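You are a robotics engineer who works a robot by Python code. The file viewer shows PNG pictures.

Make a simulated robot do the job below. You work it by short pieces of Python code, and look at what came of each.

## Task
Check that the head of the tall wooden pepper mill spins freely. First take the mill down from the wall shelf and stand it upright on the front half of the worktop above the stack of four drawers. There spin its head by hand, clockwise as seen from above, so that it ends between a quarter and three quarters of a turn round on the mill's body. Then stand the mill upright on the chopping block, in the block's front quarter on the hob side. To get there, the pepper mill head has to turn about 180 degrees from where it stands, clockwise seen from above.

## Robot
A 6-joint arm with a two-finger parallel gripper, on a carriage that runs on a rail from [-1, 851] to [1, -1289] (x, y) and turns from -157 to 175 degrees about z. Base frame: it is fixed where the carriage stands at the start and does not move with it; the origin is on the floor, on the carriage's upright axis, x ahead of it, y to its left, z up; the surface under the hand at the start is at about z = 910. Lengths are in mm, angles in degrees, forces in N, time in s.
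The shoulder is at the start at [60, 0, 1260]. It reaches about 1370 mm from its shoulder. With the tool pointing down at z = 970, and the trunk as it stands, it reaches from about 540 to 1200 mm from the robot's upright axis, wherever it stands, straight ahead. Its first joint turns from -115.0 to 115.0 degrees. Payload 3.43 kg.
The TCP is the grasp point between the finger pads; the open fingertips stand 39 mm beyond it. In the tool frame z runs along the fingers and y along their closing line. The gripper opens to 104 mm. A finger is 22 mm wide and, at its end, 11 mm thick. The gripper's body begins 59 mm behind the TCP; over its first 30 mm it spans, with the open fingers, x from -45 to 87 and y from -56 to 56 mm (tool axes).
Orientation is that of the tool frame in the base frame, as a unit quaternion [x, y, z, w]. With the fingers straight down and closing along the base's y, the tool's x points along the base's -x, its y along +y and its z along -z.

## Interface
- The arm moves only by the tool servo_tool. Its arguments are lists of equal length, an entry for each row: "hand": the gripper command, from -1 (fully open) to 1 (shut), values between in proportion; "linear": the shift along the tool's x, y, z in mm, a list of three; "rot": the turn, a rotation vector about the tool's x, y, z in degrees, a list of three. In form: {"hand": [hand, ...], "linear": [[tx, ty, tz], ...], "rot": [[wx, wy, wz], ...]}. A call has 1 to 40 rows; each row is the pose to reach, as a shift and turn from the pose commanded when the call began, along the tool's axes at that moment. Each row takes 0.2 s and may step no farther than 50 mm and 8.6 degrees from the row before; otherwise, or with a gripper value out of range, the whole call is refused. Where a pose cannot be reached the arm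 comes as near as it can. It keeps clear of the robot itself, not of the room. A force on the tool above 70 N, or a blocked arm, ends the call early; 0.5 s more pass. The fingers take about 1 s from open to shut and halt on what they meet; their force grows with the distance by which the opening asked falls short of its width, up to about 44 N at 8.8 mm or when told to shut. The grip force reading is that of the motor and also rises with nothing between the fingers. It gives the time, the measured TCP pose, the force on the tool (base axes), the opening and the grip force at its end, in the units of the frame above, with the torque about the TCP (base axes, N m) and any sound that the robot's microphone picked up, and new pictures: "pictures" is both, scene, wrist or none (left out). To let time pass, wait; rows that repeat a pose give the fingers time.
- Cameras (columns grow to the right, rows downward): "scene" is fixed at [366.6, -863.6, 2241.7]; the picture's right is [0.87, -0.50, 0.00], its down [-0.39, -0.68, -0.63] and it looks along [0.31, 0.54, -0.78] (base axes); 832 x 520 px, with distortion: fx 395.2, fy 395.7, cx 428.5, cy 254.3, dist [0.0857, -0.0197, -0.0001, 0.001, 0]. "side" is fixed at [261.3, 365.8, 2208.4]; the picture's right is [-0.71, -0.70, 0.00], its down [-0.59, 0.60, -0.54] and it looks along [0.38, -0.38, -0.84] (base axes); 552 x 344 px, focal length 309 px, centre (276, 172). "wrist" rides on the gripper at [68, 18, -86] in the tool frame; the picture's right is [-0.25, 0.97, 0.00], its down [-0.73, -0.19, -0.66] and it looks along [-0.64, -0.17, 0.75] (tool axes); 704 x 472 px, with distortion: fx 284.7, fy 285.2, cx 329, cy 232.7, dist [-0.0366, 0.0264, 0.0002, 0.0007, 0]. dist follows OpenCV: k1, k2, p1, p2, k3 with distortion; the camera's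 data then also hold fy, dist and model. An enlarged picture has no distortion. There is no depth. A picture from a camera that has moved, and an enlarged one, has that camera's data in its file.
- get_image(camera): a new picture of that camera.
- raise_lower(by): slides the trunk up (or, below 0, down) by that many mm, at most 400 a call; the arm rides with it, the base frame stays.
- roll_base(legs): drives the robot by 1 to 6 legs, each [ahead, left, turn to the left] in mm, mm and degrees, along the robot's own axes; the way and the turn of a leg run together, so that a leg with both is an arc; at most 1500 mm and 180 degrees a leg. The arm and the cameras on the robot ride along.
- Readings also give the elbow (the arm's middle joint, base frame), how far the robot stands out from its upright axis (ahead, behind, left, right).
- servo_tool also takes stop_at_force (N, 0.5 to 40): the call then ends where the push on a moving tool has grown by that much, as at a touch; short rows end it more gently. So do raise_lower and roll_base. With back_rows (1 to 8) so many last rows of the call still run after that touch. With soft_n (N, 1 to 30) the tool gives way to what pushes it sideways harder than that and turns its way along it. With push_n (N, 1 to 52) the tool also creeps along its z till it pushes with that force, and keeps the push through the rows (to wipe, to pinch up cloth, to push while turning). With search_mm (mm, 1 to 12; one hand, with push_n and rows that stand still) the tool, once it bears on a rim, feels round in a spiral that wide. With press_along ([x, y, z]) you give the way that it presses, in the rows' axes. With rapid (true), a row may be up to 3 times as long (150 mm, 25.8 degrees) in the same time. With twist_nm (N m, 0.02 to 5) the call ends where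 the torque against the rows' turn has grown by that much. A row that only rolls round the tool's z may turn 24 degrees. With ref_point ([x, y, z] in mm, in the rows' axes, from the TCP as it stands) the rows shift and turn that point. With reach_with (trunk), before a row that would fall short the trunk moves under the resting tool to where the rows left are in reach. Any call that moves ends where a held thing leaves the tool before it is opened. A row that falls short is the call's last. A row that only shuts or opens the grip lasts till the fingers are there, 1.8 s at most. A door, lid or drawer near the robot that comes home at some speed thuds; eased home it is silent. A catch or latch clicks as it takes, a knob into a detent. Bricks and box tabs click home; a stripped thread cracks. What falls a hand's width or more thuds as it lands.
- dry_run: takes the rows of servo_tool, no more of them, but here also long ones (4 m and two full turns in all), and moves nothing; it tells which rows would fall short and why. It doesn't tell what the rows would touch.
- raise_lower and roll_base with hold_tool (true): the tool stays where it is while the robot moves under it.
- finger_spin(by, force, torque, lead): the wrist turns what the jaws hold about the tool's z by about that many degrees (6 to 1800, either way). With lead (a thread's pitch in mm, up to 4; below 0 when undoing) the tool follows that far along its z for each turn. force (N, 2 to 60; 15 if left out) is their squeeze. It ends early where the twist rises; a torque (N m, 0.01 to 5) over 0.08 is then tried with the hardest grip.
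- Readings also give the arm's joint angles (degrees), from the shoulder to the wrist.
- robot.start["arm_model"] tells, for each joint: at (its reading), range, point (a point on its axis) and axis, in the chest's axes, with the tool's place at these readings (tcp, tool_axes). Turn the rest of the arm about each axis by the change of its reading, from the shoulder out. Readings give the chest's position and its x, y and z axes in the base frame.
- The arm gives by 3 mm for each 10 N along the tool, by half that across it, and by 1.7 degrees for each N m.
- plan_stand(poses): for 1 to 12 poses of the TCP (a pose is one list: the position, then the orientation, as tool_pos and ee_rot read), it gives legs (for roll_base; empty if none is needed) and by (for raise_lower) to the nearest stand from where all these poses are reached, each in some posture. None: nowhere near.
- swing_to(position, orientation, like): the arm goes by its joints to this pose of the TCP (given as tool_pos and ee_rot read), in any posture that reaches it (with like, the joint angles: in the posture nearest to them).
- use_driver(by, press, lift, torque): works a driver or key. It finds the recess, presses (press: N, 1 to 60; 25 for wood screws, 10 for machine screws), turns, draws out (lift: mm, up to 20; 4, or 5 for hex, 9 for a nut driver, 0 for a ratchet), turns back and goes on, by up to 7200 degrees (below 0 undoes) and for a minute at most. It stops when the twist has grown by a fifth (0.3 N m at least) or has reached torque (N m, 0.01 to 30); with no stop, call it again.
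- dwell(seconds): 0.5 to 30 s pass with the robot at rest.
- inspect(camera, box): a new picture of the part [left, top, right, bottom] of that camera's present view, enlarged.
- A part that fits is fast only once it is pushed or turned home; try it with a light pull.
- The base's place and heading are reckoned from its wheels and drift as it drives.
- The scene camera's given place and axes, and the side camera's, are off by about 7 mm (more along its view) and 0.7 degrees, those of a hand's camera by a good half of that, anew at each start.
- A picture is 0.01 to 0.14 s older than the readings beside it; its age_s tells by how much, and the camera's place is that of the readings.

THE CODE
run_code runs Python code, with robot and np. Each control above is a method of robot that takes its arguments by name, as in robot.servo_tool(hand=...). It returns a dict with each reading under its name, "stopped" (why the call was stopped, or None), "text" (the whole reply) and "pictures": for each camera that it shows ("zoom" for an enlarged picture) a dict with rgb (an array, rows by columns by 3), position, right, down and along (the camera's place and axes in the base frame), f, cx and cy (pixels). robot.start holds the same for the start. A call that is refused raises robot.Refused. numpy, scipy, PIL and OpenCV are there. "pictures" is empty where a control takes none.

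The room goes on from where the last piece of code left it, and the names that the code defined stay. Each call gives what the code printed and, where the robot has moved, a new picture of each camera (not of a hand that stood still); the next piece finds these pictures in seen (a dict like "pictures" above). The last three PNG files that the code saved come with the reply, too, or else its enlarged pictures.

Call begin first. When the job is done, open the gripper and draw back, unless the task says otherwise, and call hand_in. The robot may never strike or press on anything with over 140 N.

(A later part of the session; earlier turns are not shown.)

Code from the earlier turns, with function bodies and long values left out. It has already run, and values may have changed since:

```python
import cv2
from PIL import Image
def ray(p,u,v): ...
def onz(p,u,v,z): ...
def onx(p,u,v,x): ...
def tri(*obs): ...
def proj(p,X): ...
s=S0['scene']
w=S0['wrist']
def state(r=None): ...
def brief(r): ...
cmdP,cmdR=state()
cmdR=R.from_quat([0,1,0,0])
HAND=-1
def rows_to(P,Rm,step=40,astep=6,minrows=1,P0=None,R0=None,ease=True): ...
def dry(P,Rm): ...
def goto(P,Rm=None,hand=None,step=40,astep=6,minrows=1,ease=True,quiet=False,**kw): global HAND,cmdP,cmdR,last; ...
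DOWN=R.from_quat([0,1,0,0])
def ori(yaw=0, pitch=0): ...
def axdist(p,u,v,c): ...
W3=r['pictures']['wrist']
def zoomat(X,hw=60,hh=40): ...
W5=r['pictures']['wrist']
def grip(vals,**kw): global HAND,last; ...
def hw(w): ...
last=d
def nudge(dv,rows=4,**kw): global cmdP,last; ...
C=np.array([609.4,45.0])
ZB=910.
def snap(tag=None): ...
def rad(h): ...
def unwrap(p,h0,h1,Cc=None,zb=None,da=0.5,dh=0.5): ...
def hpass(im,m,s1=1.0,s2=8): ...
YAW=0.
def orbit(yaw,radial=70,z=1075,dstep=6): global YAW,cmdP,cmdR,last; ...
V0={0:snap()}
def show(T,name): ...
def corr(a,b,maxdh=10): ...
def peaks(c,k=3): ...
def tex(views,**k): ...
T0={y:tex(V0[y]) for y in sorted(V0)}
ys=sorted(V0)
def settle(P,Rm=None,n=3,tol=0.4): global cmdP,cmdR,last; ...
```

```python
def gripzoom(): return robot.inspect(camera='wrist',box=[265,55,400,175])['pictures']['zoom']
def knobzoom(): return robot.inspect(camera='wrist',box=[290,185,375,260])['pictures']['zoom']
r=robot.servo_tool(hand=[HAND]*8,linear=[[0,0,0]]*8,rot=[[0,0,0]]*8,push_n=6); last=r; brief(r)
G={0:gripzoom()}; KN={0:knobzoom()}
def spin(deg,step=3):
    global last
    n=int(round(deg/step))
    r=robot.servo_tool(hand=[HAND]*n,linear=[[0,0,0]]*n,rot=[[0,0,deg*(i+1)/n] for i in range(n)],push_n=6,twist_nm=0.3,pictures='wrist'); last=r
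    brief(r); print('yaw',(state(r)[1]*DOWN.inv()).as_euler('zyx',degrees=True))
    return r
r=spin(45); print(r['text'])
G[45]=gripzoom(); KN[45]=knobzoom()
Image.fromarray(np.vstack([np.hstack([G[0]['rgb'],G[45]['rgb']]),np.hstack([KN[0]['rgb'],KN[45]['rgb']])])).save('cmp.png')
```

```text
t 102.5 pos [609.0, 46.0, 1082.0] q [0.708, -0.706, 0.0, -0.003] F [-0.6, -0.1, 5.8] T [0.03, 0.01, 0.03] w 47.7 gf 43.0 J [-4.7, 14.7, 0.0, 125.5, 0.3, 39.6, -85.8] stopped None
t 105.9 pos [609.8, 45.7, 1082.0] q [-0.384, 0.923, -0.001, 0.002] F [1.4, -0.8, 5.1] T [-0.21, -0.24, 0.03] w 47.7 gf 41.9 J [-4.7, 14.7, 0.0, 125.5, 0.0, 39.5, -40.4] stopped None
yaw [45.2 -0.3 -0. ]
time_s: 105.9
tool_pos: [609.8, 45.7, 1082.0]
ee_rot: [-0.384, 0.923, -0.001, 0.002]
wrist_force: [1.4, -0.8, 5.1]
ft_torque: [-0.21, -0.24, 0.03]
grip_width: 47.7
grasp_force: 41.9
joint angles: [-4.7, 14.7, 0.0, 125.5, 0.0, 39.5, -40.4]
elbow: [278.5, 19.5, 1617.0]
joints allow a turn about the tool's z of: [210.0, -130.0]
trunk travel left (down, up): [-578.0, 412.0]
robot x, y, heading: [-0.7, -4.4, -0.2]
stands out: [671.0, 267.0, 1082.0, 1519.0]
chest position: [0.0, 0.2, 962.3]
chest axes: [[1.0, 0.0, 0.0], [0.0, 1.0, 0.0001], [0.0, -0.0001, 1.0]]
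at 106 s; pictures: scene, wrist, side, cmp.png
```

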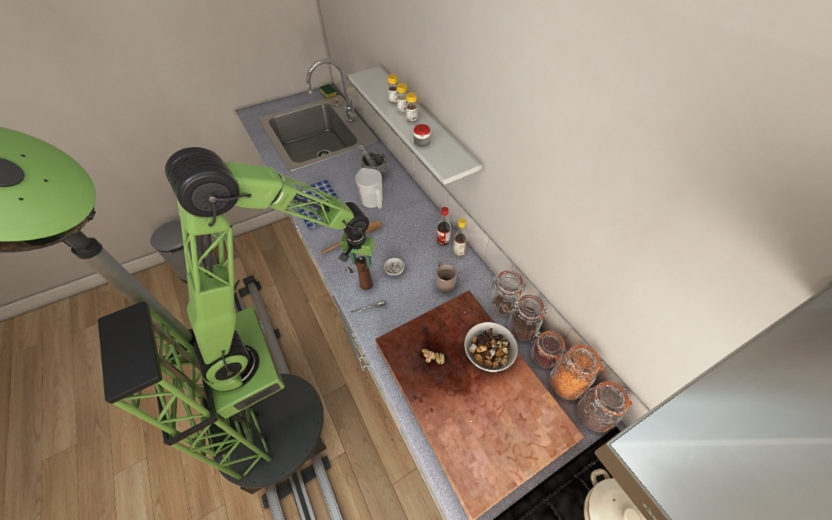

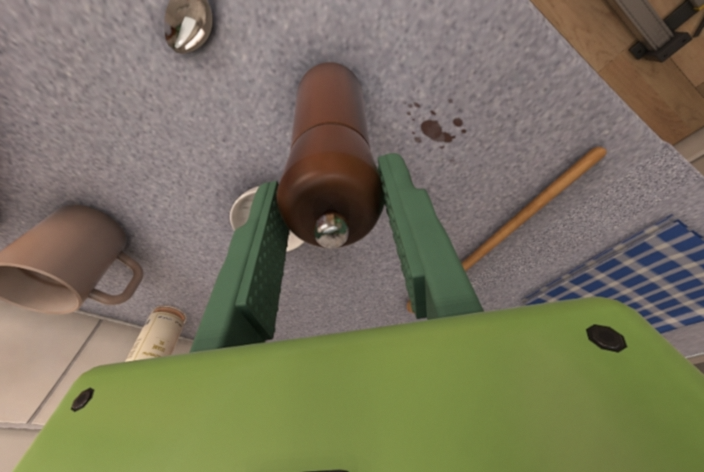

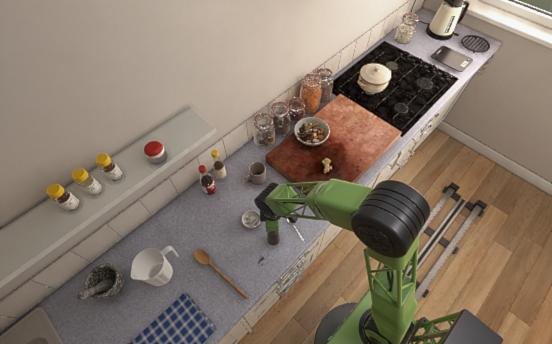

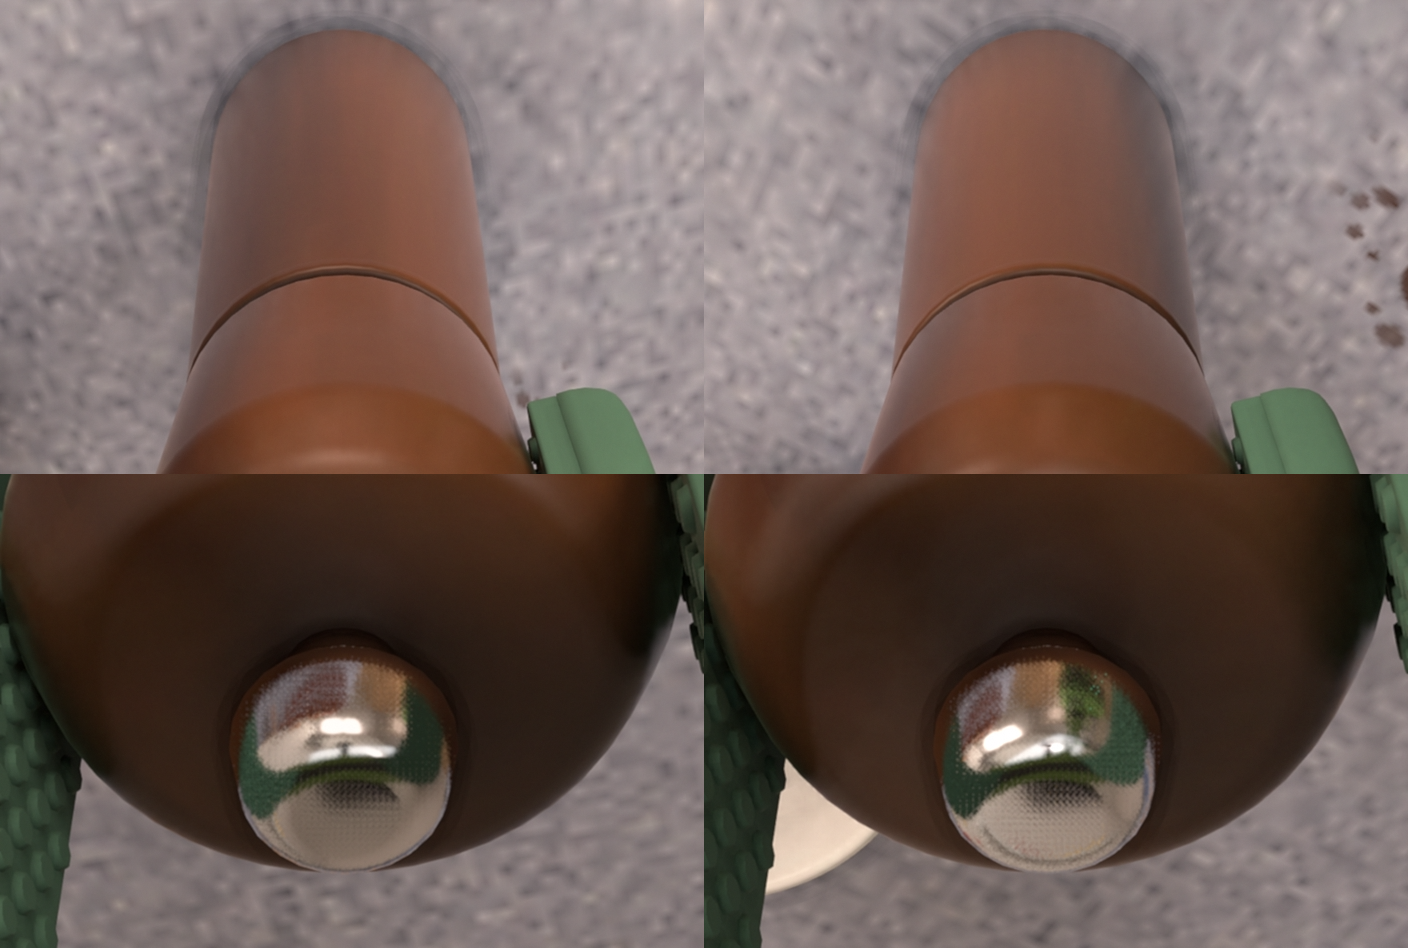

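```python
TG={k:tex([g,g]) for k,g in G.items()}
print('body',peaks(corr(TG[0][0],TG[45][0],6)),'head',peaks(corr(TG[0][1],TG[45][1],6)))
for k in (90,135,180):
    r=spin(45)
    if r['stopped']: break
    G[k]=gripzoom(); KN[k]=knobzoom(); TG[k]=tex([G[k],G[k]])
    print('body',peaks(corr(TG[k-45][0],TG[k][0],6)),'head',peaks(corr(TG[k-45][1],TG[k][1],6)))
Image.fromarray(np.hstack([KN[k]['rgb'][130:420,210:480] for k in KN])).save('cmp.png')
```

```text
body [(-4.0, 0.26), (-16.5, 0.16), (-28.5, 0.16)] head [(-48.5, 0.17), (-97.5, 0.17), (-80.0, 0.16)]
t 109.2 pos [609.6, 45.5, 1082.0] q [-0.003, 1.0, -0.001, 0.001] F [0.1, -1.3, 6.2] T [-0.34, -0.03, -0.03] w 47.7 gf 42.8 J [-4.8, 14.8, 0.0, 125.4, -0.2, 39.8, 4.6] stopped None
yaw [ 0.3 -0.1 -0.1]
body [(-3.5, 0.43), (-40.0, 0.14), (-73.0, 0.13)] head [(7.5, 0.56), (-2.5, 0.42), (-32.0, 0.36)]
t 112.6 pos [609.4, 45.5, 1081.9] q [0.38, 0.925, -0.001, 0.0] F [-0.2, -2.4, 6.9] T [-0.21, 0.2, -0.03] w 47.7 gf 43.1 J [-4.8, 14.8, 0.0, 125.4, -0.2, 40.0, 49.6] stopped None
yaw [-44.7   0.   -0.1]
body [(5.5, 0.17), (-66.0, 0.15), (-54.0, 0.14)] head [(7.5, 0.41), (-23.0, 0.28), (-39.5, 0.26)]
t 116.0 pos [609.2, 45.6, 1082.0] q [0.706, 0.709, 0.0, -0.004] F [-2.1, -0.7, 6.9] T [0.09, 0.09, 0.02] w 47.7 gf 42.9 J [-4.6, 14.8, 0.0, 125.3, 0.5, 40.2, 93.9] stopped None
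yaw [-89.8   0.3   0.3]
body [(-4.0, 0.25), (-96.0, 0.12), (-40.0, 0.12)] head [(-62.0, 0.5), (-46.0, 0.5), (-89.0, 0.49)]
at 116 s; pictures: scene, wrist, side, cmp.png
```

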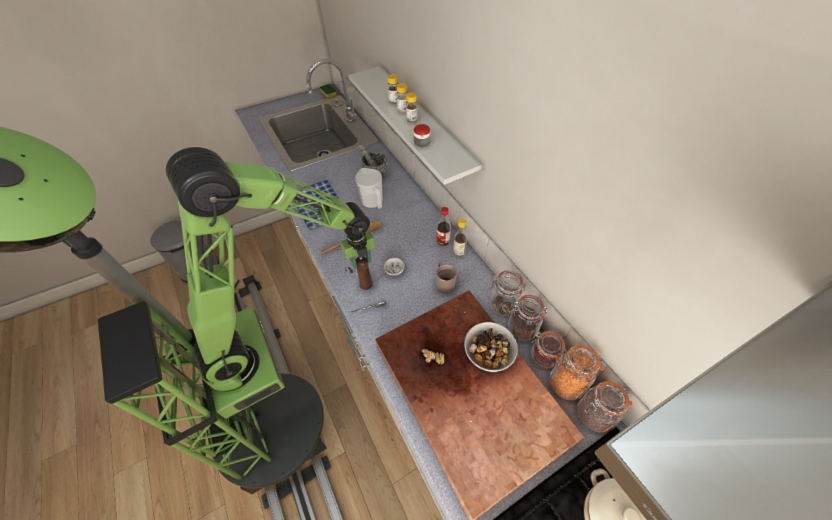

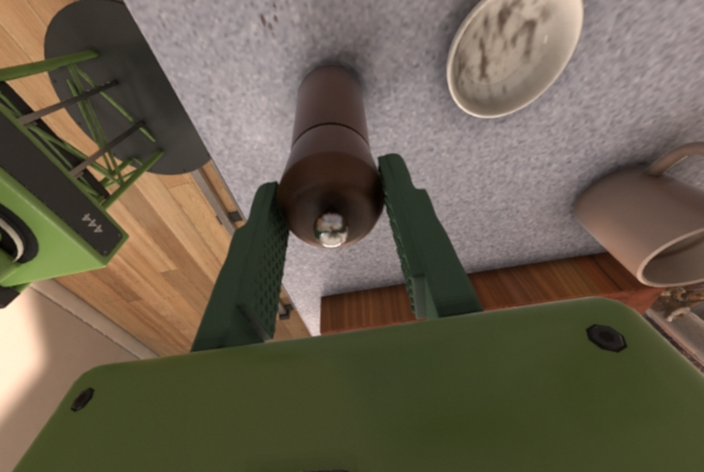

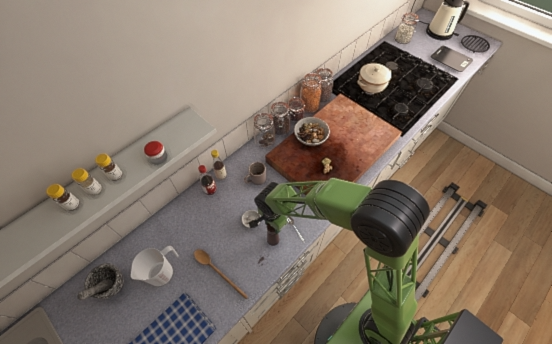

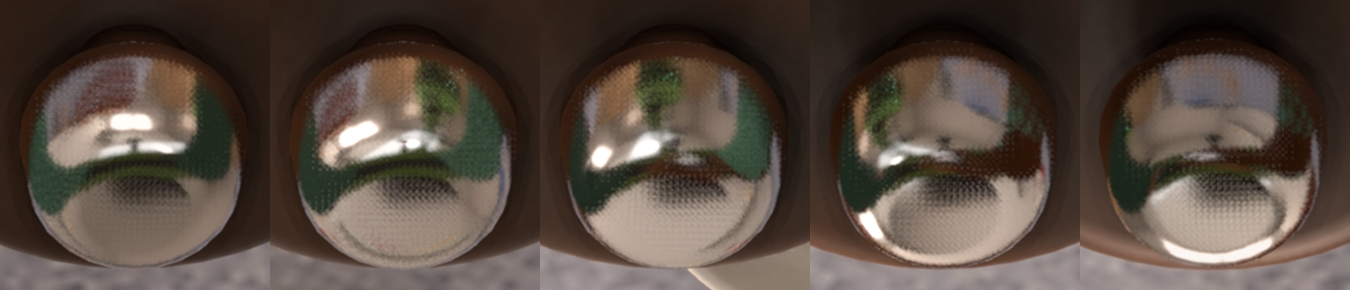

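```python
cmdP,cmdR=state()
r=nudge([0,0,1.2],rows=4)
grip([hw(x) for x in (42,46,50,56,70,90,104,104)])
cmdP,cmdR=state()
r=goto([C[0],C[1]+70,1082],ori(-90),step=20); YAW=-90.
r=goto([C[0],C[1]+70,1075],ori(-90),step=20)
V1={-90:snap()}
for y in (-60,-30,0,30,60,90,120,150):
    orbit(y); V1[y]=snap()
T1={y:tex(V1[y]) for y in sorted(V1)}
def merge(T,i):
    s=sum(t[i][0] for t in T.values()); n=sum(t[i][1].astype(float) for t in T.values())
    return s/np.sqrt(np.maximum(n,1)),n>0
for y in T1: print(y,'body',peaks(corr(T0[y][0],T1[y][0],6),2))
print('ALL body',peaks(corr(merge(T0,0),merge(T1,0),6)),'head',peaks(corr(merge(T0,1),merge(T1,1),6)))
```

```text
t 116.8 pos [609.2, 46.2, 1082.1] q [0.705, 0.709, 0.0, -0.003] F [-1.5, -0.8, 2.9] T [-0.02, 0.03, 0.02] w 47.7 gf 42.8 J [-4.8, 14.8, 0.0, 125.3, 0.2, 40.2, 94.3] stopped None
t 119.2 pos [608.0, 45.7, 1078.8] q [0.708, 0.707, -0.001, -0.001] F [0.2, 0.5, 0.4] T [0.0, 0.02, 0.03] w 103.6 gf 0.2 J [-4.7, 14.8, 0.0, 125.4, 0.2, 39.8, 94.5] stopped None
t 120.9 pos [609.3, 114.7, 1082.3] q [0.707, 0.707, 0.003, -0.001] F [0.0, 0.0, -0.2] T [-0.02, -0.01, 0.01] w 103.6 gf 0.1 J [-11.7, 15.2, 0.0, 124.2, 0.6, 40.3, 101.2] stopped None
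t 121.6 pos [610.0, 115.5, 1075.5] q [0.707, 0.707, 0.005, -0.001] F [-0.4, -0.4, -0.4] T [0.02, -0.03, 0.01] w 103.6 gf 0.0 J [-11.7, 15.7, 0.0, 124.6, 0.7, 39.4, 101.1] stopped None
t 122.9 pos [573.5, 105.9, 1075.4] q [0.499, 0.866, 0.002, 0.003] F [-0.3, 0.0, -0.1] T [0.04, -0.03, 0.0] w 103.6 gf 0.0 J [-11.6, 13.3, 0.0, 128.6, -0.1, 37.7, 71.6] stopped None
t 124.3 pos [549.4, 80.0, 1075.3] q [0.258, 0.966, 0.005, 0.003] F [0.1, 0.3, 0.3] T [-0.01, 0.01, -0.01] w 103.6 gf 0.0 J [-9.1, 11.3, 0.0, 131.9, 0.5, 36.2, 38.6] stopped None
t 125.6 pos [541.3, 45.0, 1075.2] q [-0.003, 1.0, 0.003, 0.0] F [-1.0, -0.9, 0.4] T [0.02, 0.01, 0.03] w 103.6 gf 0.0 J [-5.2, 10.5, 0.0, 133.1, 0.7, 36.2, 4.4] stopped None
t 127.0 pos [551.5, 9.5, 1074.6] q [-0.263, 0.965, 0.003, 0.001] F [0.4, -0.2, -0.7] T [0.01, 0.0, 0.0] w 103.6 gf 0.1 J [-1.0, 11.2, 0.0, 132.3, 0.6, 36.4, -29.8] stopped None
t 128.5 pos [576.0, -15.8, 1073.6] q [-0.501, 0.866, 0.003, 0.003] F [0.0, 0.4, -0.3] T [0.02, 0.02, 0.02] w 103.6 gf 0.1 J [1.9, 12.8, 0.0, 129.6, 0.8, 37.4, -62.7] stopped None
t 130.0 pos [611.6, -25.1, 1074.1] q [0.709, -0.705, -0.002, -0.004] F [0.2, -0.5, -1.0] T [-0.02, -0.01, 0.01] w 103.6 gf 0.1 J [2.7, 15.2, 0.0, 125.8, 0.7, 38.9, -93.6] stopped None
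t 131.5 pos [646.0, -16.0, 1074.8] q [0.867, -0.498, -0.002, -0.003] F [-0.9, 0.2, -0.7] T [0.05, -0.02, -0.01] w 103.6 gf 0.1 J [1.6, 17.4, 0.0, 121.9, 0.5, 40.7, -122.3] stopped None
t 132.9 pos [671.1, 10.4, 1075.0] q [0.967, -0.255, 0.002, -0.002] F [-0.5, 1.1, 1.1] T [-0.01, -0.04, -0.01] w 103.6 gf 0.1 J [-1.0, 19.0, 0.0, 119.0, 0.1, 41.9, -149.6] stopped None
-90 body [(3.0, 0.19), (-58.0, 0.14)]
-60 body [(-0.5, 0.2), (56.0, 0.16)]
-30 body [(-8.5, 0.18), (-36.5, 0.14)]
0 body [(-6.0, 0.26), (61.0, 0.14)]
30 body [(-5.5, 0.25), (4.5, 0.2)]
60 body [(-4.5, 0.41), (-65.5, 0.17)]
90 body [(3.5, 0.22), (62.0, 0.15)]
120 body [(3.0, 0.3), (64.5, 0.17)]
150 body [(4.5, 0.28), (68.5, 0.21)]
ALL body [(4.5, 0.2), (-5.5, 0.2), (16.0, 0.17)] head [(81.5, 0.28), (-40.0, 0.28), (65.0, 0.27)]
at 133 s; pictures: scene, wrist, side, 168_zoom.png, 171_zoom.png, 172_zoom.png
```

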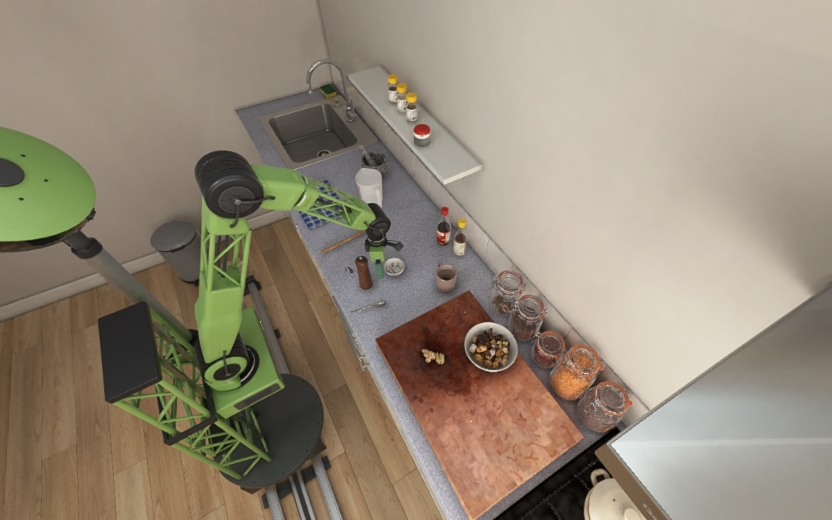

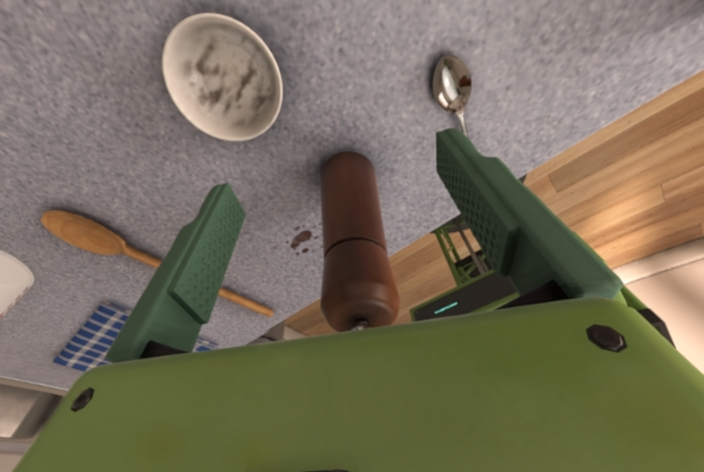

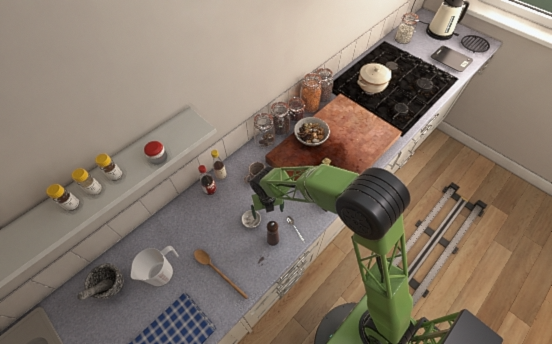

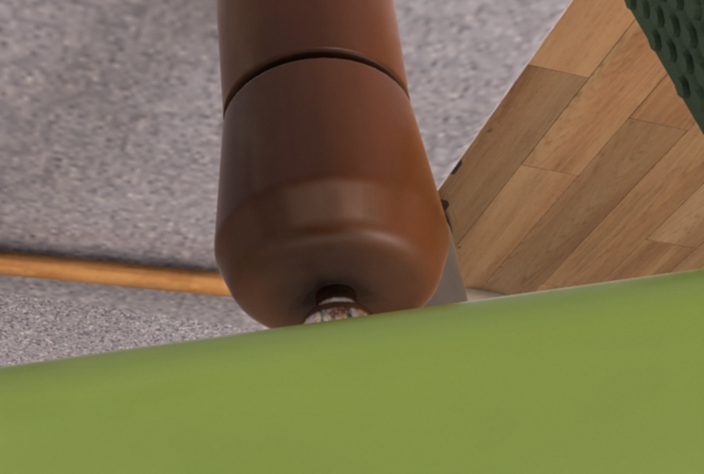

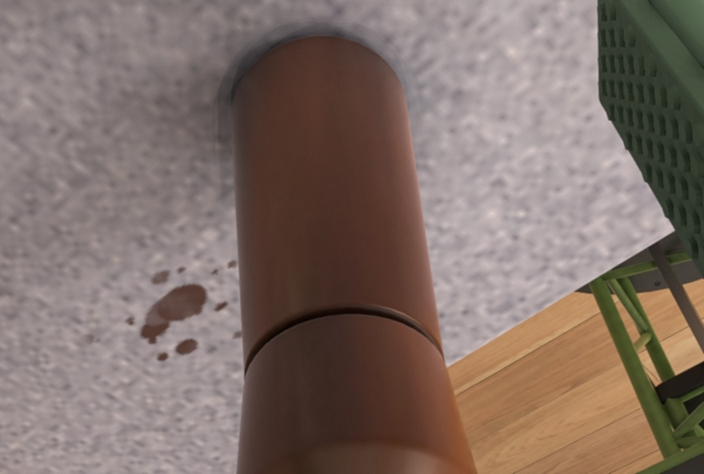

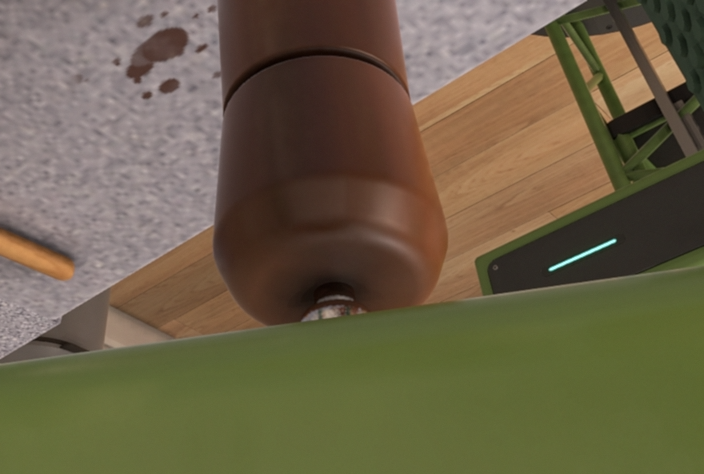

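```python
from scipy.ndimage import map_coordinates
def register(p,hs,Cc=None,zb=None):
    Cc=C if Cc is None else Cc; zb=ZB if zb is None else zb
    im=cv2.GaussianBlur(p['rgb'].astype(np.float32),(0,0),1.0)
    v=p['position'][:2]-Cc; D=np.linalg.norm(v); v/=D; t=np.array([-v[1],v[0]])
    offs=np.arange(-5,5.01,0.1); res=[]
    for sg in (1,-1):
        sc=[]
        pts=[]
        for o in offs:
            rr=rad(hs); n=sg*t[None]*np.sqrt(1-(rr/D)**2)[:,None]+v[None]*(rr/D)[:,None]
            pts.append(np.c_[Cc+n*rr[:,None]+t*o,zb+hs])
        uv=proj(p,np.vstack(pts)); val=np.stack([map_coordinates(im[...,c],[uv[:,1],uv[:,0]],order=1) for c in range(3)],-1).reshape(len(offs),len(hs),3)
        g=np.linalg.norm(np.gradient(val,axis=0),axis=-1); g=np.median(g,axis=1)
        res.append(offs[g.argmax()])
    lat=np.mean(res); C2=Cc+t*lat
    # seam height
    dz=np.arange(-8,8,0.2); a=np.arctan2(v[1],v[0])+np.radians(np.arange(-40,41,5))
    pts=np.vstack([np.c_[C2[0]+22*np.cos(a),C2[1]+22*np.sin(a),np.full(len(a),zb+121+d)] for d in dz])
    uv=proj(p,pts); val=map_coordinates(im.sum(2),[uv[:,1],uv[:,0]],order=1).reshape(len(dz),-1).mean(1)
    return C2,zb+dz[val.argmin()],res
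def tex2(views,Cc=None,zb=None,verbose=False):
    Cb,zb1,rb=register(views[0],np.arange(30,110,4.),Cc,zb); Ch,zb2,rh=register(views[1],np.arange(128,152,2.),Cc,zb)
    if verbose: print(np.round(rb,1),np.round(rh,1),round(zb1,1),round(zb2,1))
    ib,mb=unwrap(views[0],26,112,Cb,zb1); ih,mh=unwrap(views[1],125,152,Ch,zb2)
    def f(im,m):
        t=hpass(im,m,1.2,6); w=m.astype(np.float32)
        t=t-cv2.GaussianBlur(t*w,(0,0),sigmaX=0.5,sigmaY=10)/(cv2.GaussianBlur(w,(0,0),sigmaX=0.5,sigmaY=10)+1e-6)
        m2=cv2.erode(m.astype(np.uint8),np.ones((1,21)))>0
        t=(t-cv2.GaussianBlur(t*m2,(0,0),sigmaX=15,sigmaY=0.5)/(cv2.GaussianBlur(m2.astype(np.float32),(0,0),sigmaX=15,sigmaY=0.5)+1e-6))
        var=cv2.GaussianBlur(t*t*m2,(0,0),10)/(cv2.GaussianBlur(m2.astype(np.float32),(0,0),10)+1e-6)+0.002**2
        return np.clip(t/np.sqrt(var),-3,3)*m2*0.003/np.sqrt(var)*0.006,m2
    return f(ib,mb),f(ih,mh)
T0={y:tex2(V0[y],verbose=True) for y in sorted(V0)}
T1={y:tex2(V1[y],verbose=True) for y in sorted(V1)}
print('ALL body',peaks(corr(merge(T0,0),merge(T1,0),2)),'head',peaks(corr(merge(T0,1),merge(T1,1),2)))
rows=[merge(T0,1)[0],np.ones((4,720)),np.roll(merge(T1,1)[0],360,1),np.ones((4,720)),merge(T1,1)[0],np.ones((4,720)),merge(T0,0)[0],np.ones((4,720)),merge(T1,0)[0]]
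Image.fromarray(cv2.resize(np.clip(128+np.vstack(rows)*8000,0,255).astype(np.uint8),None,fx=2,fy=2)).save('uw.png')
```

```text
[-1.  -0.8] [-1.5 -0.8] 912.4 912.2
[-0.   0.2] [-0.6  0.3] 912.0 912.0
[-1.  -0.7] [-1.5 -1. ] 910.0 910.0
[-0.4  0.2] [-1.   0.1] 912.0 911.8
[-0.2  0.3] [-0.8  0.3] 911.6 911.6
[-1.2 -0.7] [-1.7 -0.9] 911.4 911.4
[-0.4 -0.3] [-1.3 -0.6] 911.6 911.6
[-0.4  0.1] [-1.5 -0.1] 912.6 912.6
[-1.8 -1.2] [-2.2 -1.2] 911.0 911.0
[-0.7 -0.2] [-1.3 -0.7] 910.2 910.2
[-0.7 -0.1] [-1.3 -0.2] 912.0 912.0
[1.1 0.9] [1.  0.4] 906.8 906.6
[ 0.1 -0.1] [-0.5 -0.4] 909.8 909.8
[-2.6 -2.5] [-3.1 -2.9] 909.6 909.4
[-3.2 -2.8] [-3.7 -3.2] 909.8 909.8
[-2.3 -1.8] [-3.2 -1.7] 913.4 913.4
[-1.9 -1.2] [-3.  -1.2] 913.2 913.0
[0.2 1.2] [-0.4  1.5] 914.6 914.6
[1.1 2. ] [0.3 1.8] 913.2 913.2
[1.6 2.3] [1.  2.3] 912.4 912.4
ALL body [(-2.0, 0.32), (76.0, 0.04), (-50.0, 0.03)] head [(179.5, 0.22), (-46.5, 0.09), (-15.0, 0.07)]
at 133 s; pictures: uw.png
```

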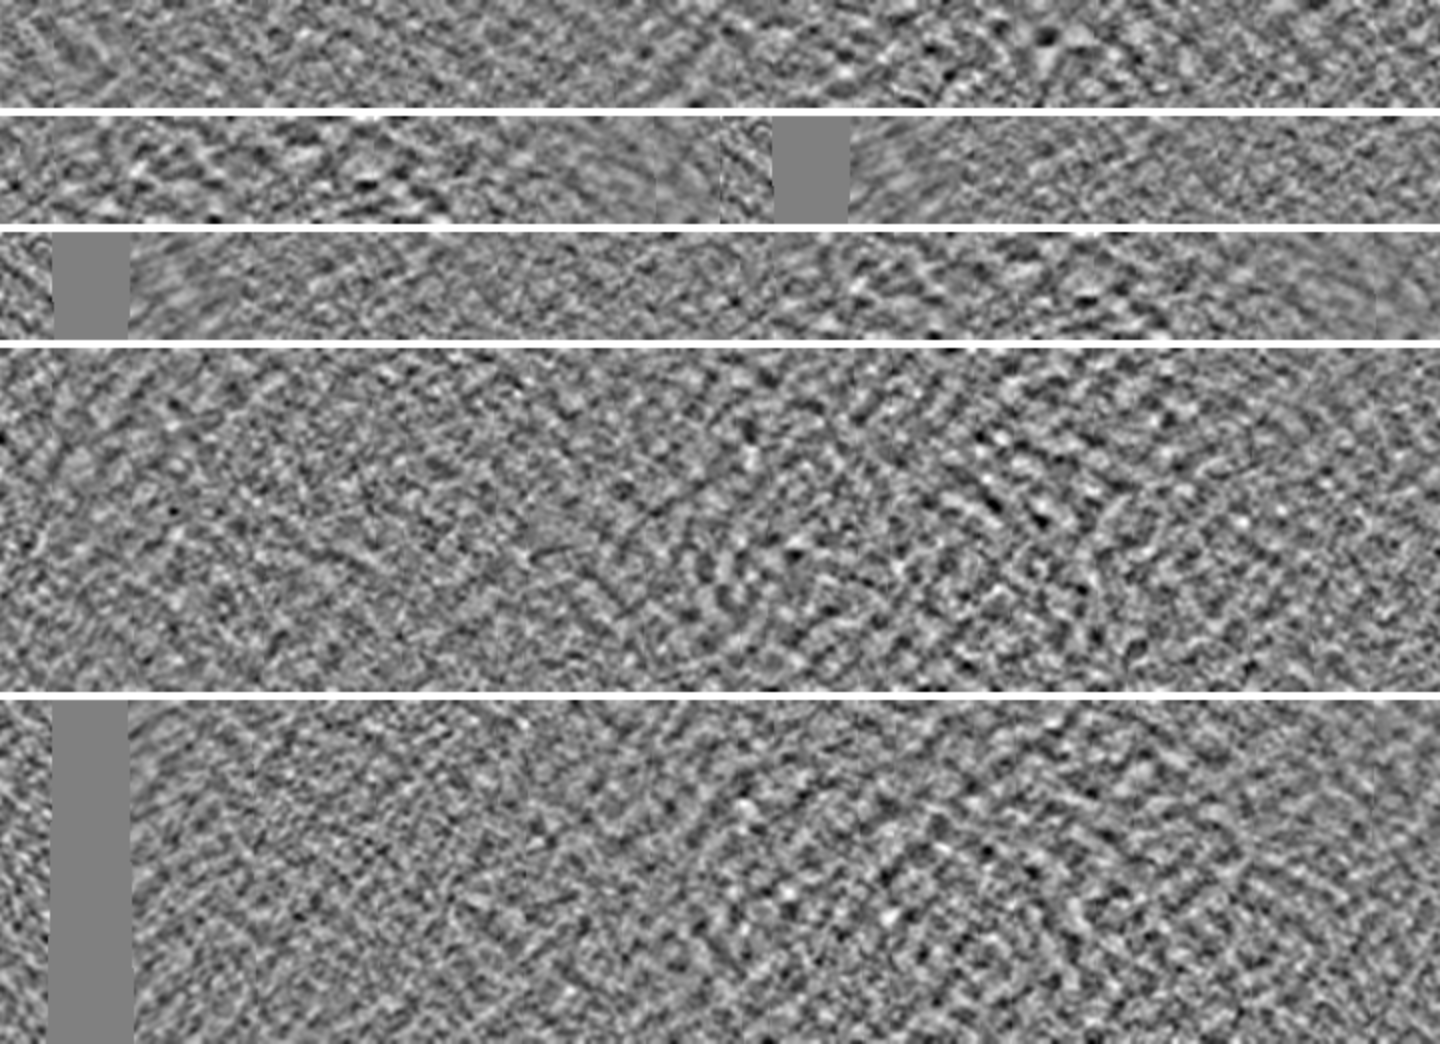

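```python
print('BL',tri((W5,326,153),(W3,207,52),(w,296,126)))
print('B-hob',tri((W5,339,293),(w,126,175)))
for n,(p,uv) in dict(FL=(W5,(187,165)),Fhob=(W5,(241,297)),Bhob=(W5,(339,293)),Fhob_scene=(s,(473,519)),FL_scene=(s,(376,339)),Bhob_scene=(s,(583,436))).items(): print(n,onz(p,*uv,965),onz(p,*uv,980))
C=np.array([609.4,47.0])
r=goto([cmdP[0],cmdP[1],1150],step=30,quiet=True)
r=goto([C[0],C[1],1150],ori(0),astep=8)
r=goto([C[0],C[1],1082],step=20,stop_at_force=5,pictures='wrist')
uv=proj(r['pictures']['wrist'],[C[0],C[1],1090]); print(uv)
```

```text
BL (array([ 931.2, -217.8,  936.9]), [3.0, 5.0, 7.0])
B-hob (array([ 932.5, -824.3,  964. ]), [2.3, 2.3])
FL [ 537.6 -207.3  965. ] [ 546.5 -200.1  980. ]
Fhob [ 518.4 -817.8  965. ] [ 527.7 -798.   980. ]
Bhob [ 931.4 -819.8  965. ] [ 932.1 -799.9  980. ]
Fhob_scene [ 533.  -808.5  965. ] [ 531.1 -809.1  980. ]
FL_scene [ 526.3 -213.7  965. ] [ 524.5 -221.4  980. ]
Bhob_scene [ 930.3 -801.3  965. ] [ 923.7 -802.   980. ]
t 140.1 pos [611.9, 47.6, 1150.1] q [-0.004, 1.0, 0.0, 0.002] F [0.2, 0.2, -0.3] T [0.0, -0.01, 0.01] w 103.6 gf 0.0 J [-4.9, 10.8, 0.0, 120.3, 0.0, 48.6, 4.5] stopped None
t 143.2 pos [610.8, 46.3, 1080.8] q [-0.004, 1.0, 0.0, 0.002] F [0.3, 0.0, -0.5] T [0.0, -0.03, -0.01] w 103.6 gf 0.0 J [-4.9, 14.7, 0.0, 125.3, 0.0, 39.8, 4.5] stopped None
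[[328.2 234.2]]
at 143 s; pictures: scene, wrist, side
```

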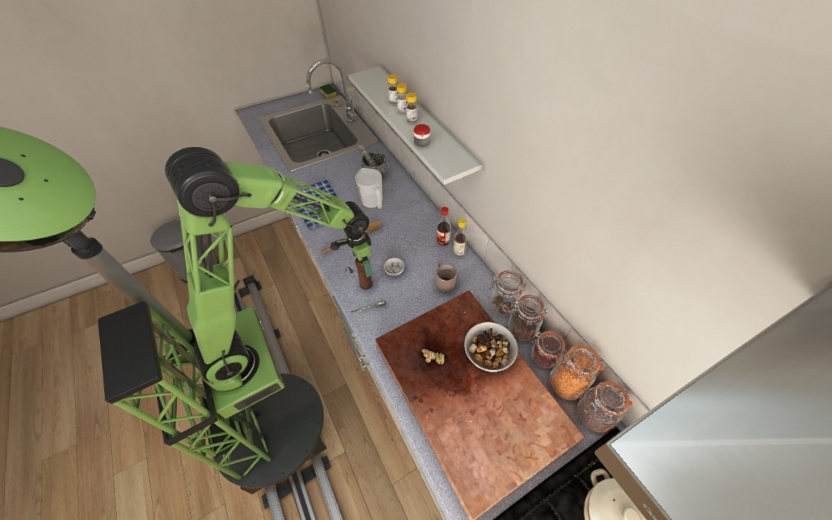

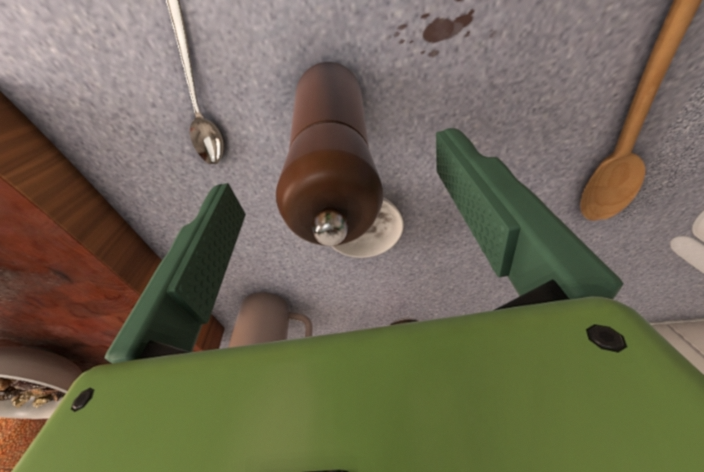

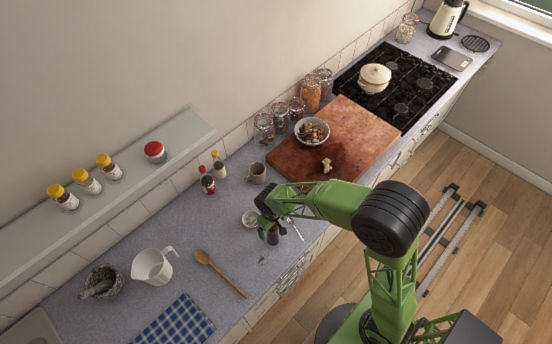

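```python
r=goto([C[0],C[1],1047],step=15,stop_at_force=5)
assert not r['stopped']
grip([hw(x) for x in (80,65,58,54)])
r=grip([hw(x) for x in (50,46,42,38,36,36,36)])
assert 45<r['grip_width']<50
r=goto([C[0],C[1],1200],step=25,pictures='wrist')
dry([605,-670,1200],ori(0))
```

```text
t 145.1 pos [610.6, 47.4, 1047.0] q [-0.004, 1.0, 0.0, 0.002] F [0.1, -0.4, -0.9] T [-0.03, 0.0, 0.02] w 103.6 gf 0.1 J [-4.9, 17.1, 0.0, 127.4, 0.0, 35.3, 4.5] stopped None
t 146.7 pos [610.8, 47.4, 1046.7] q [-0.004, 1.0, 0.0, 0.002] F [0.1, -0.4, -0.2] T [-0.01, 0.0, 0.01] w 54.0 gf 1.1 J [-4.9, 17.1, 0.0, 127.4, 0.0, 35.3, 4.5] stopped None
t 148.5 pos [610.6, 47.3, 1046.1] q [-0.004, 1.0, 0.001, 0.002] F [-0.1, 0.1, -0.1] T [0.02, 0.0, 0.0] w 48.1 gf 42.5 J [-4.9, 17.1, 0.0, 127.4, 0.1, 35.2, 4.4] stopped None
t 150.9 pos [609.4, 48.8, 1199.5] q [-0.004, 1.0, 0.0, 0.003] F [0.1, 0.6, -1.3] T [0.01, -0.05, -0.03] w 48.1 gf 42.4 J [-5.0, 8.3, 0.0, 116.5, 0.0, 55.0, 4.5] stopped None
would fall short: row 4, 5, 6, 7, 8, 9, 10 (row 4: the arm would meet the robot's body; short by 29.0 mm and 0.0 degrees; no clear posture reaches the last pose from here; with reach_with the robot looks for a place from which the rows are in reach)
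at 151 s; pictures: scene, wrist, side
```

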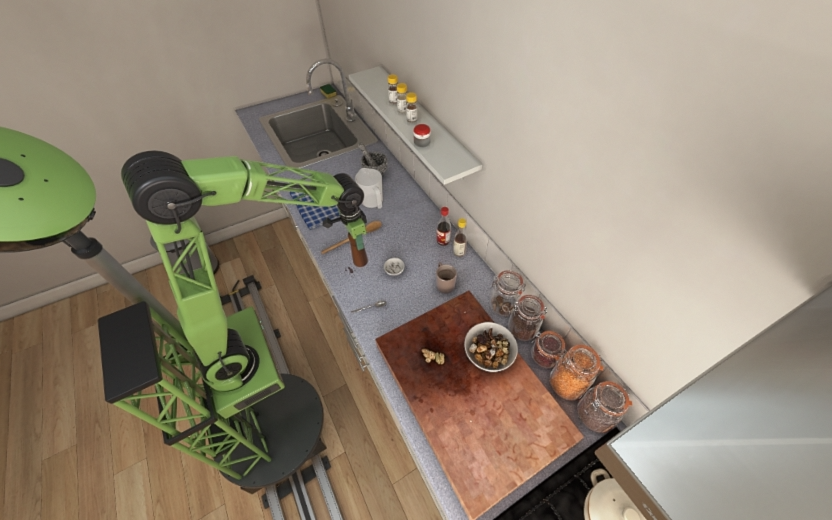

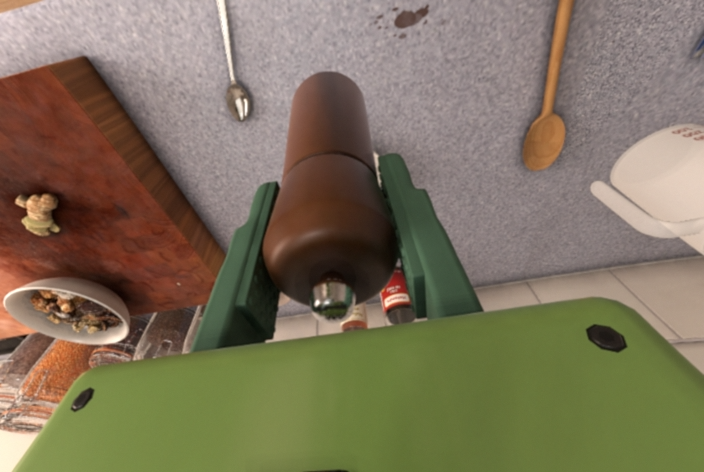

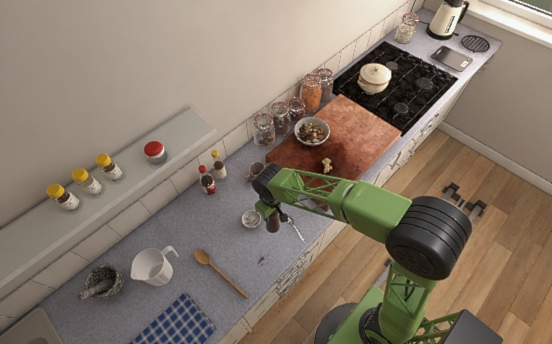

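```python
print(robot.plan_stand(poses=[[605,-670,1200,0,1,0,0],[605,-670,1100,0,1,0,0]])['text'])
r=goto([C[0],C[1],1230],step=25,quiet=True)
r=robot.roll_base(legs=[[0,-360,0]]); last=r; print(r['text'])
```

```text
legs: [[0.0, 0.0, -30.0]]
by: 100.0
time_s: 154.2
tool_pos: [611.0, -308.8, 1229.9]
ee_rot: [-0.005, 1.0, 0.0, 0.001]
wrist_force: [0.2, -0.9, -1.5]
ft_torque: [0.02, 0.0, 0.02]
grip_width: 48.1
grasp_force: 42.9
joint angles: [-4.9, 7.2, 0.0, 113.8, 0.0, 58.8, 4.4]
elbow: [193.9, -344.2, 1641.4]
trunk travel left (down, up): [-578.0, 412.0]
robot x, y, heading: [0.9, -356.8, 0.3]
stands out: [667.0, 266.0, 1439.0, 1162.0]
chest position: [0.1, -357.5, 962.3]
chest axes: [[1.0, 0.0034, 0.0], [-0.0034, 1.0, 0.0001], [0.0, -0.0001, 1.0]]
at 154 s; pictures: scene, wrist, side
```

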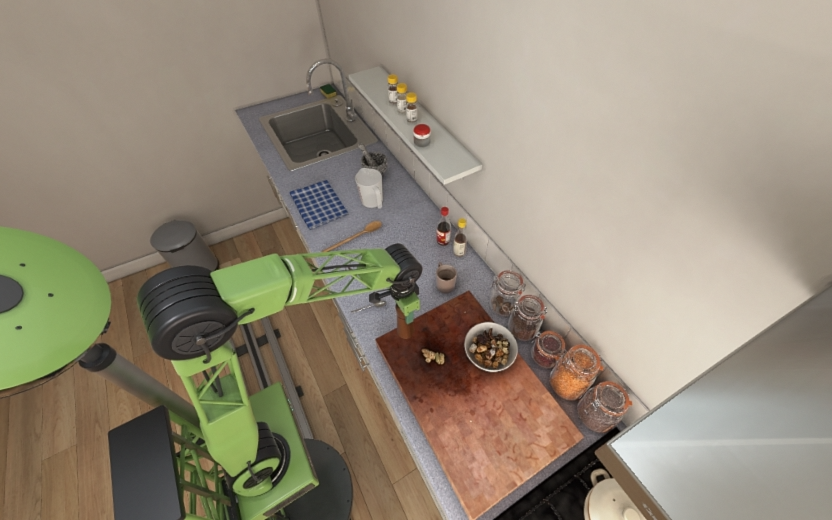

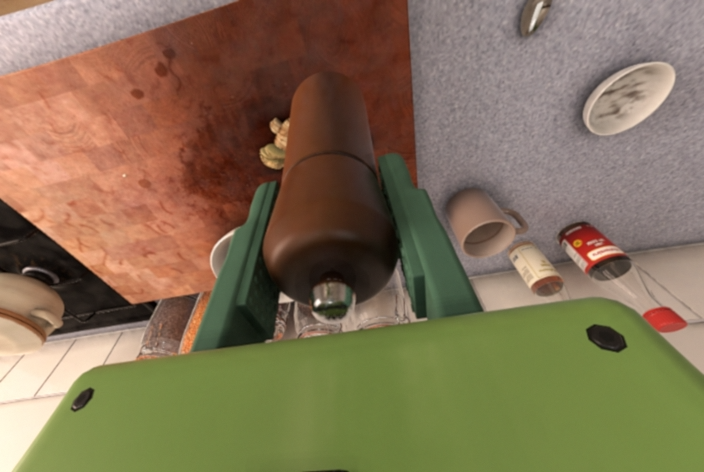

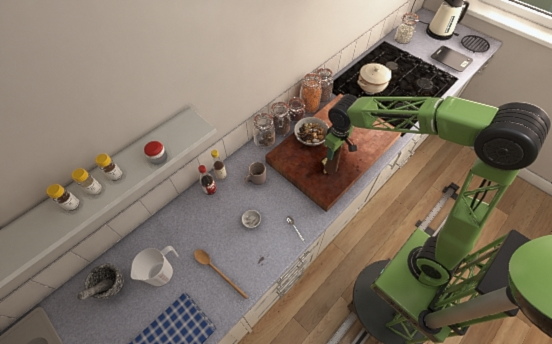

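```python
Wm=robot.get_image(camera='wrist')['pictures']['wrist']
r=robot.roll_base(legs=[[0,-360,0]]); last=r; brief(r); print(r['robot x, y, heading'])
cmdP,cmdR=state()
Wn=robot.get_image(camera='wrist')['pictures']['wrist']
```

```text
t 156.8 pos [610.2, -668.0, 1229.5] q [-0.006, 1.0, 0.0, 0.001] F [0.4, 0.2, -2.0] T [0.05, 0.01, 0.02] w 48.1 gf 42.3 J [-4.9, 7.2, 0.0, 113.8, 0.0, 58.8, 4.4] stopped None
[1.0, -719.8, 0.1]
at 157 s; pictures: scene, wrist, side
```

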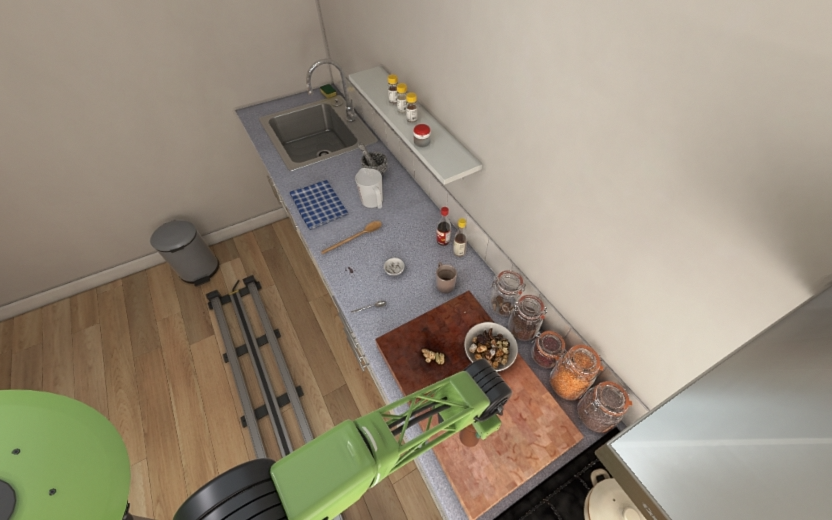

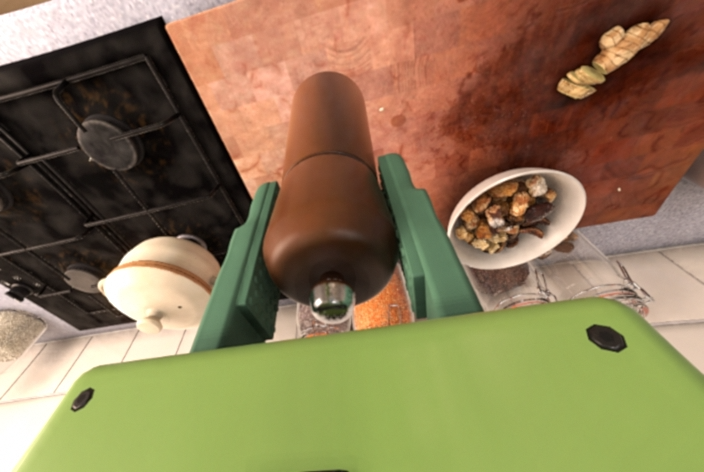

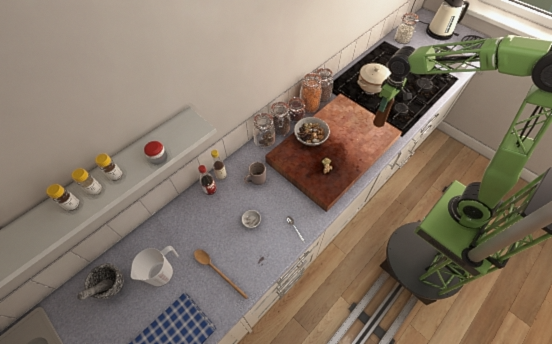

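```python
X,e=tri((Wm,124,175),(Wn,381,109)); print('crumb',X,e)
zt=X[2]
print('F-hob corner',onz(Wn,166,24,zt),'BL',onz(Wn,655,214,zt),'B-hob',onz(Wm,131,303,zt),'left edge',onz(Wm,409,5,zt),onz(Wm,415,180,zt),'front',onz(Wm,5,76,zt),onz(Wm,235,2,zt))
```

```text
crumb [ 665.7 -616.7  965.7] [0.0, 0.0]
F-hob corner [ 531.1 -815.5  965.7] BL [ 925.5 -224.6  965.7] B-hob [ 929.7 -818.2  965.7] left edge [ 574.4 -217.9  965.7] [ 773.5 -222.   965.7] front [ 532.  -653.5  965.7] [ 531.5 -380.4  965.7]
at 157 s; pictures: none, as the robot has not moved
```

```python
r=goto([610,-672,1120],step=20)
r=goto([610,-672,1092],step=1.2,ease=False,stop_at_force=3,quiet=True)
print(r['tool_pos'],r['stopped'])
for i in range(6):
    r=nudge([0,0,-0.6],rows=5)
    if r['wrist_force'][2]>0.3: break
```

```text
t 159.1 pos [610.7, -671.4, 1121.1] q [-0.006, 1.0, 0.0, 0.002] F [0.3, -0.6, -1.6] T [0.02, 0.0, 0.01] w 48.1 gf 42.4 J [-4.5, 12.3, 0.0, 122.7, 0.0, 44.8, 4.1] stopped None
!! time_s: 162.6
tool_pos: [610.3, -672.7, 1107.2]
ee_rot: [-0.006, 1.0, 0.0, 0.001]
wrist_force: [0.5, 0.4, -2.2]
ft_torque: [-0.01, -0.01, 0.03]
grip_width: 48.1
grasp_force: 42.1
joint angles: [-4.5, 13.1, 0.0, 123.7, 0.0, 42.9, 4.0]
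elbow: [262.8, -699.6, 1624.0]
joints allow a turn about the tool's z of: [160.0, -170.0]
trunk travel left (down, up): [-578.0, 412.0]
robot x, y, heading: [1.0, -720.3, 0.1]
stands out: [671.0, 266.0, 1800.0, 801.0]
chest position: [2.0, -717.7, 962.3]
chest axes: [[1.0, 0.0049, 0.0], [-0.0049, 1.0, 0.0], [0.0, 0.0, 1.0]]
stopped in row 15: the force on the tool changed by as much as was asked; the commanded pose now lies on the row's line, as far along as the tool got
[610.3, -672.7, 1107.2] stopped in row 15: the force on the tool changed by as much as was asked; the commanded pose now lies on the row's line, as far along as the tool got
t 163.6 pos [611.2, -671.6, 1105.2] q [-0.006, 1.0, 0.0, 0.001] F [-0.2, -0.5, -0.6] T [0.02, -0.01, 0.0] w 48.1 gf 42.3 J [-4.6, 13.2, 0.0, 123.7, 0.0, 42.9, 4.1] stopped None
t 164.7 pos [611.2, -671.7, 1105.2] q [-0.006, 1.0, 0.001, 0.001] F [0.2, -1.0, -0.8] T [-0.04, -0.04, -0.02] w 48.1 gf 42.7 J [-4.6, 13.2, 0.0, 123.7, 0.1, 42.9, 4.1] stopped None
t 165.8 pos [611.1, -671.9, 1105.1] q [-0.006, 1.0, 0.001, 0.001] F [0.6, -0.6, 3.2] T [0.04, 0.03, 0.03] w 48.1 gf 41.9 J [-4.5, 13.2, 0.0, 123.7, 0.2, 42.9, 4.0] stopped None
at 166 s; pictures: scene, wrist, side
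```

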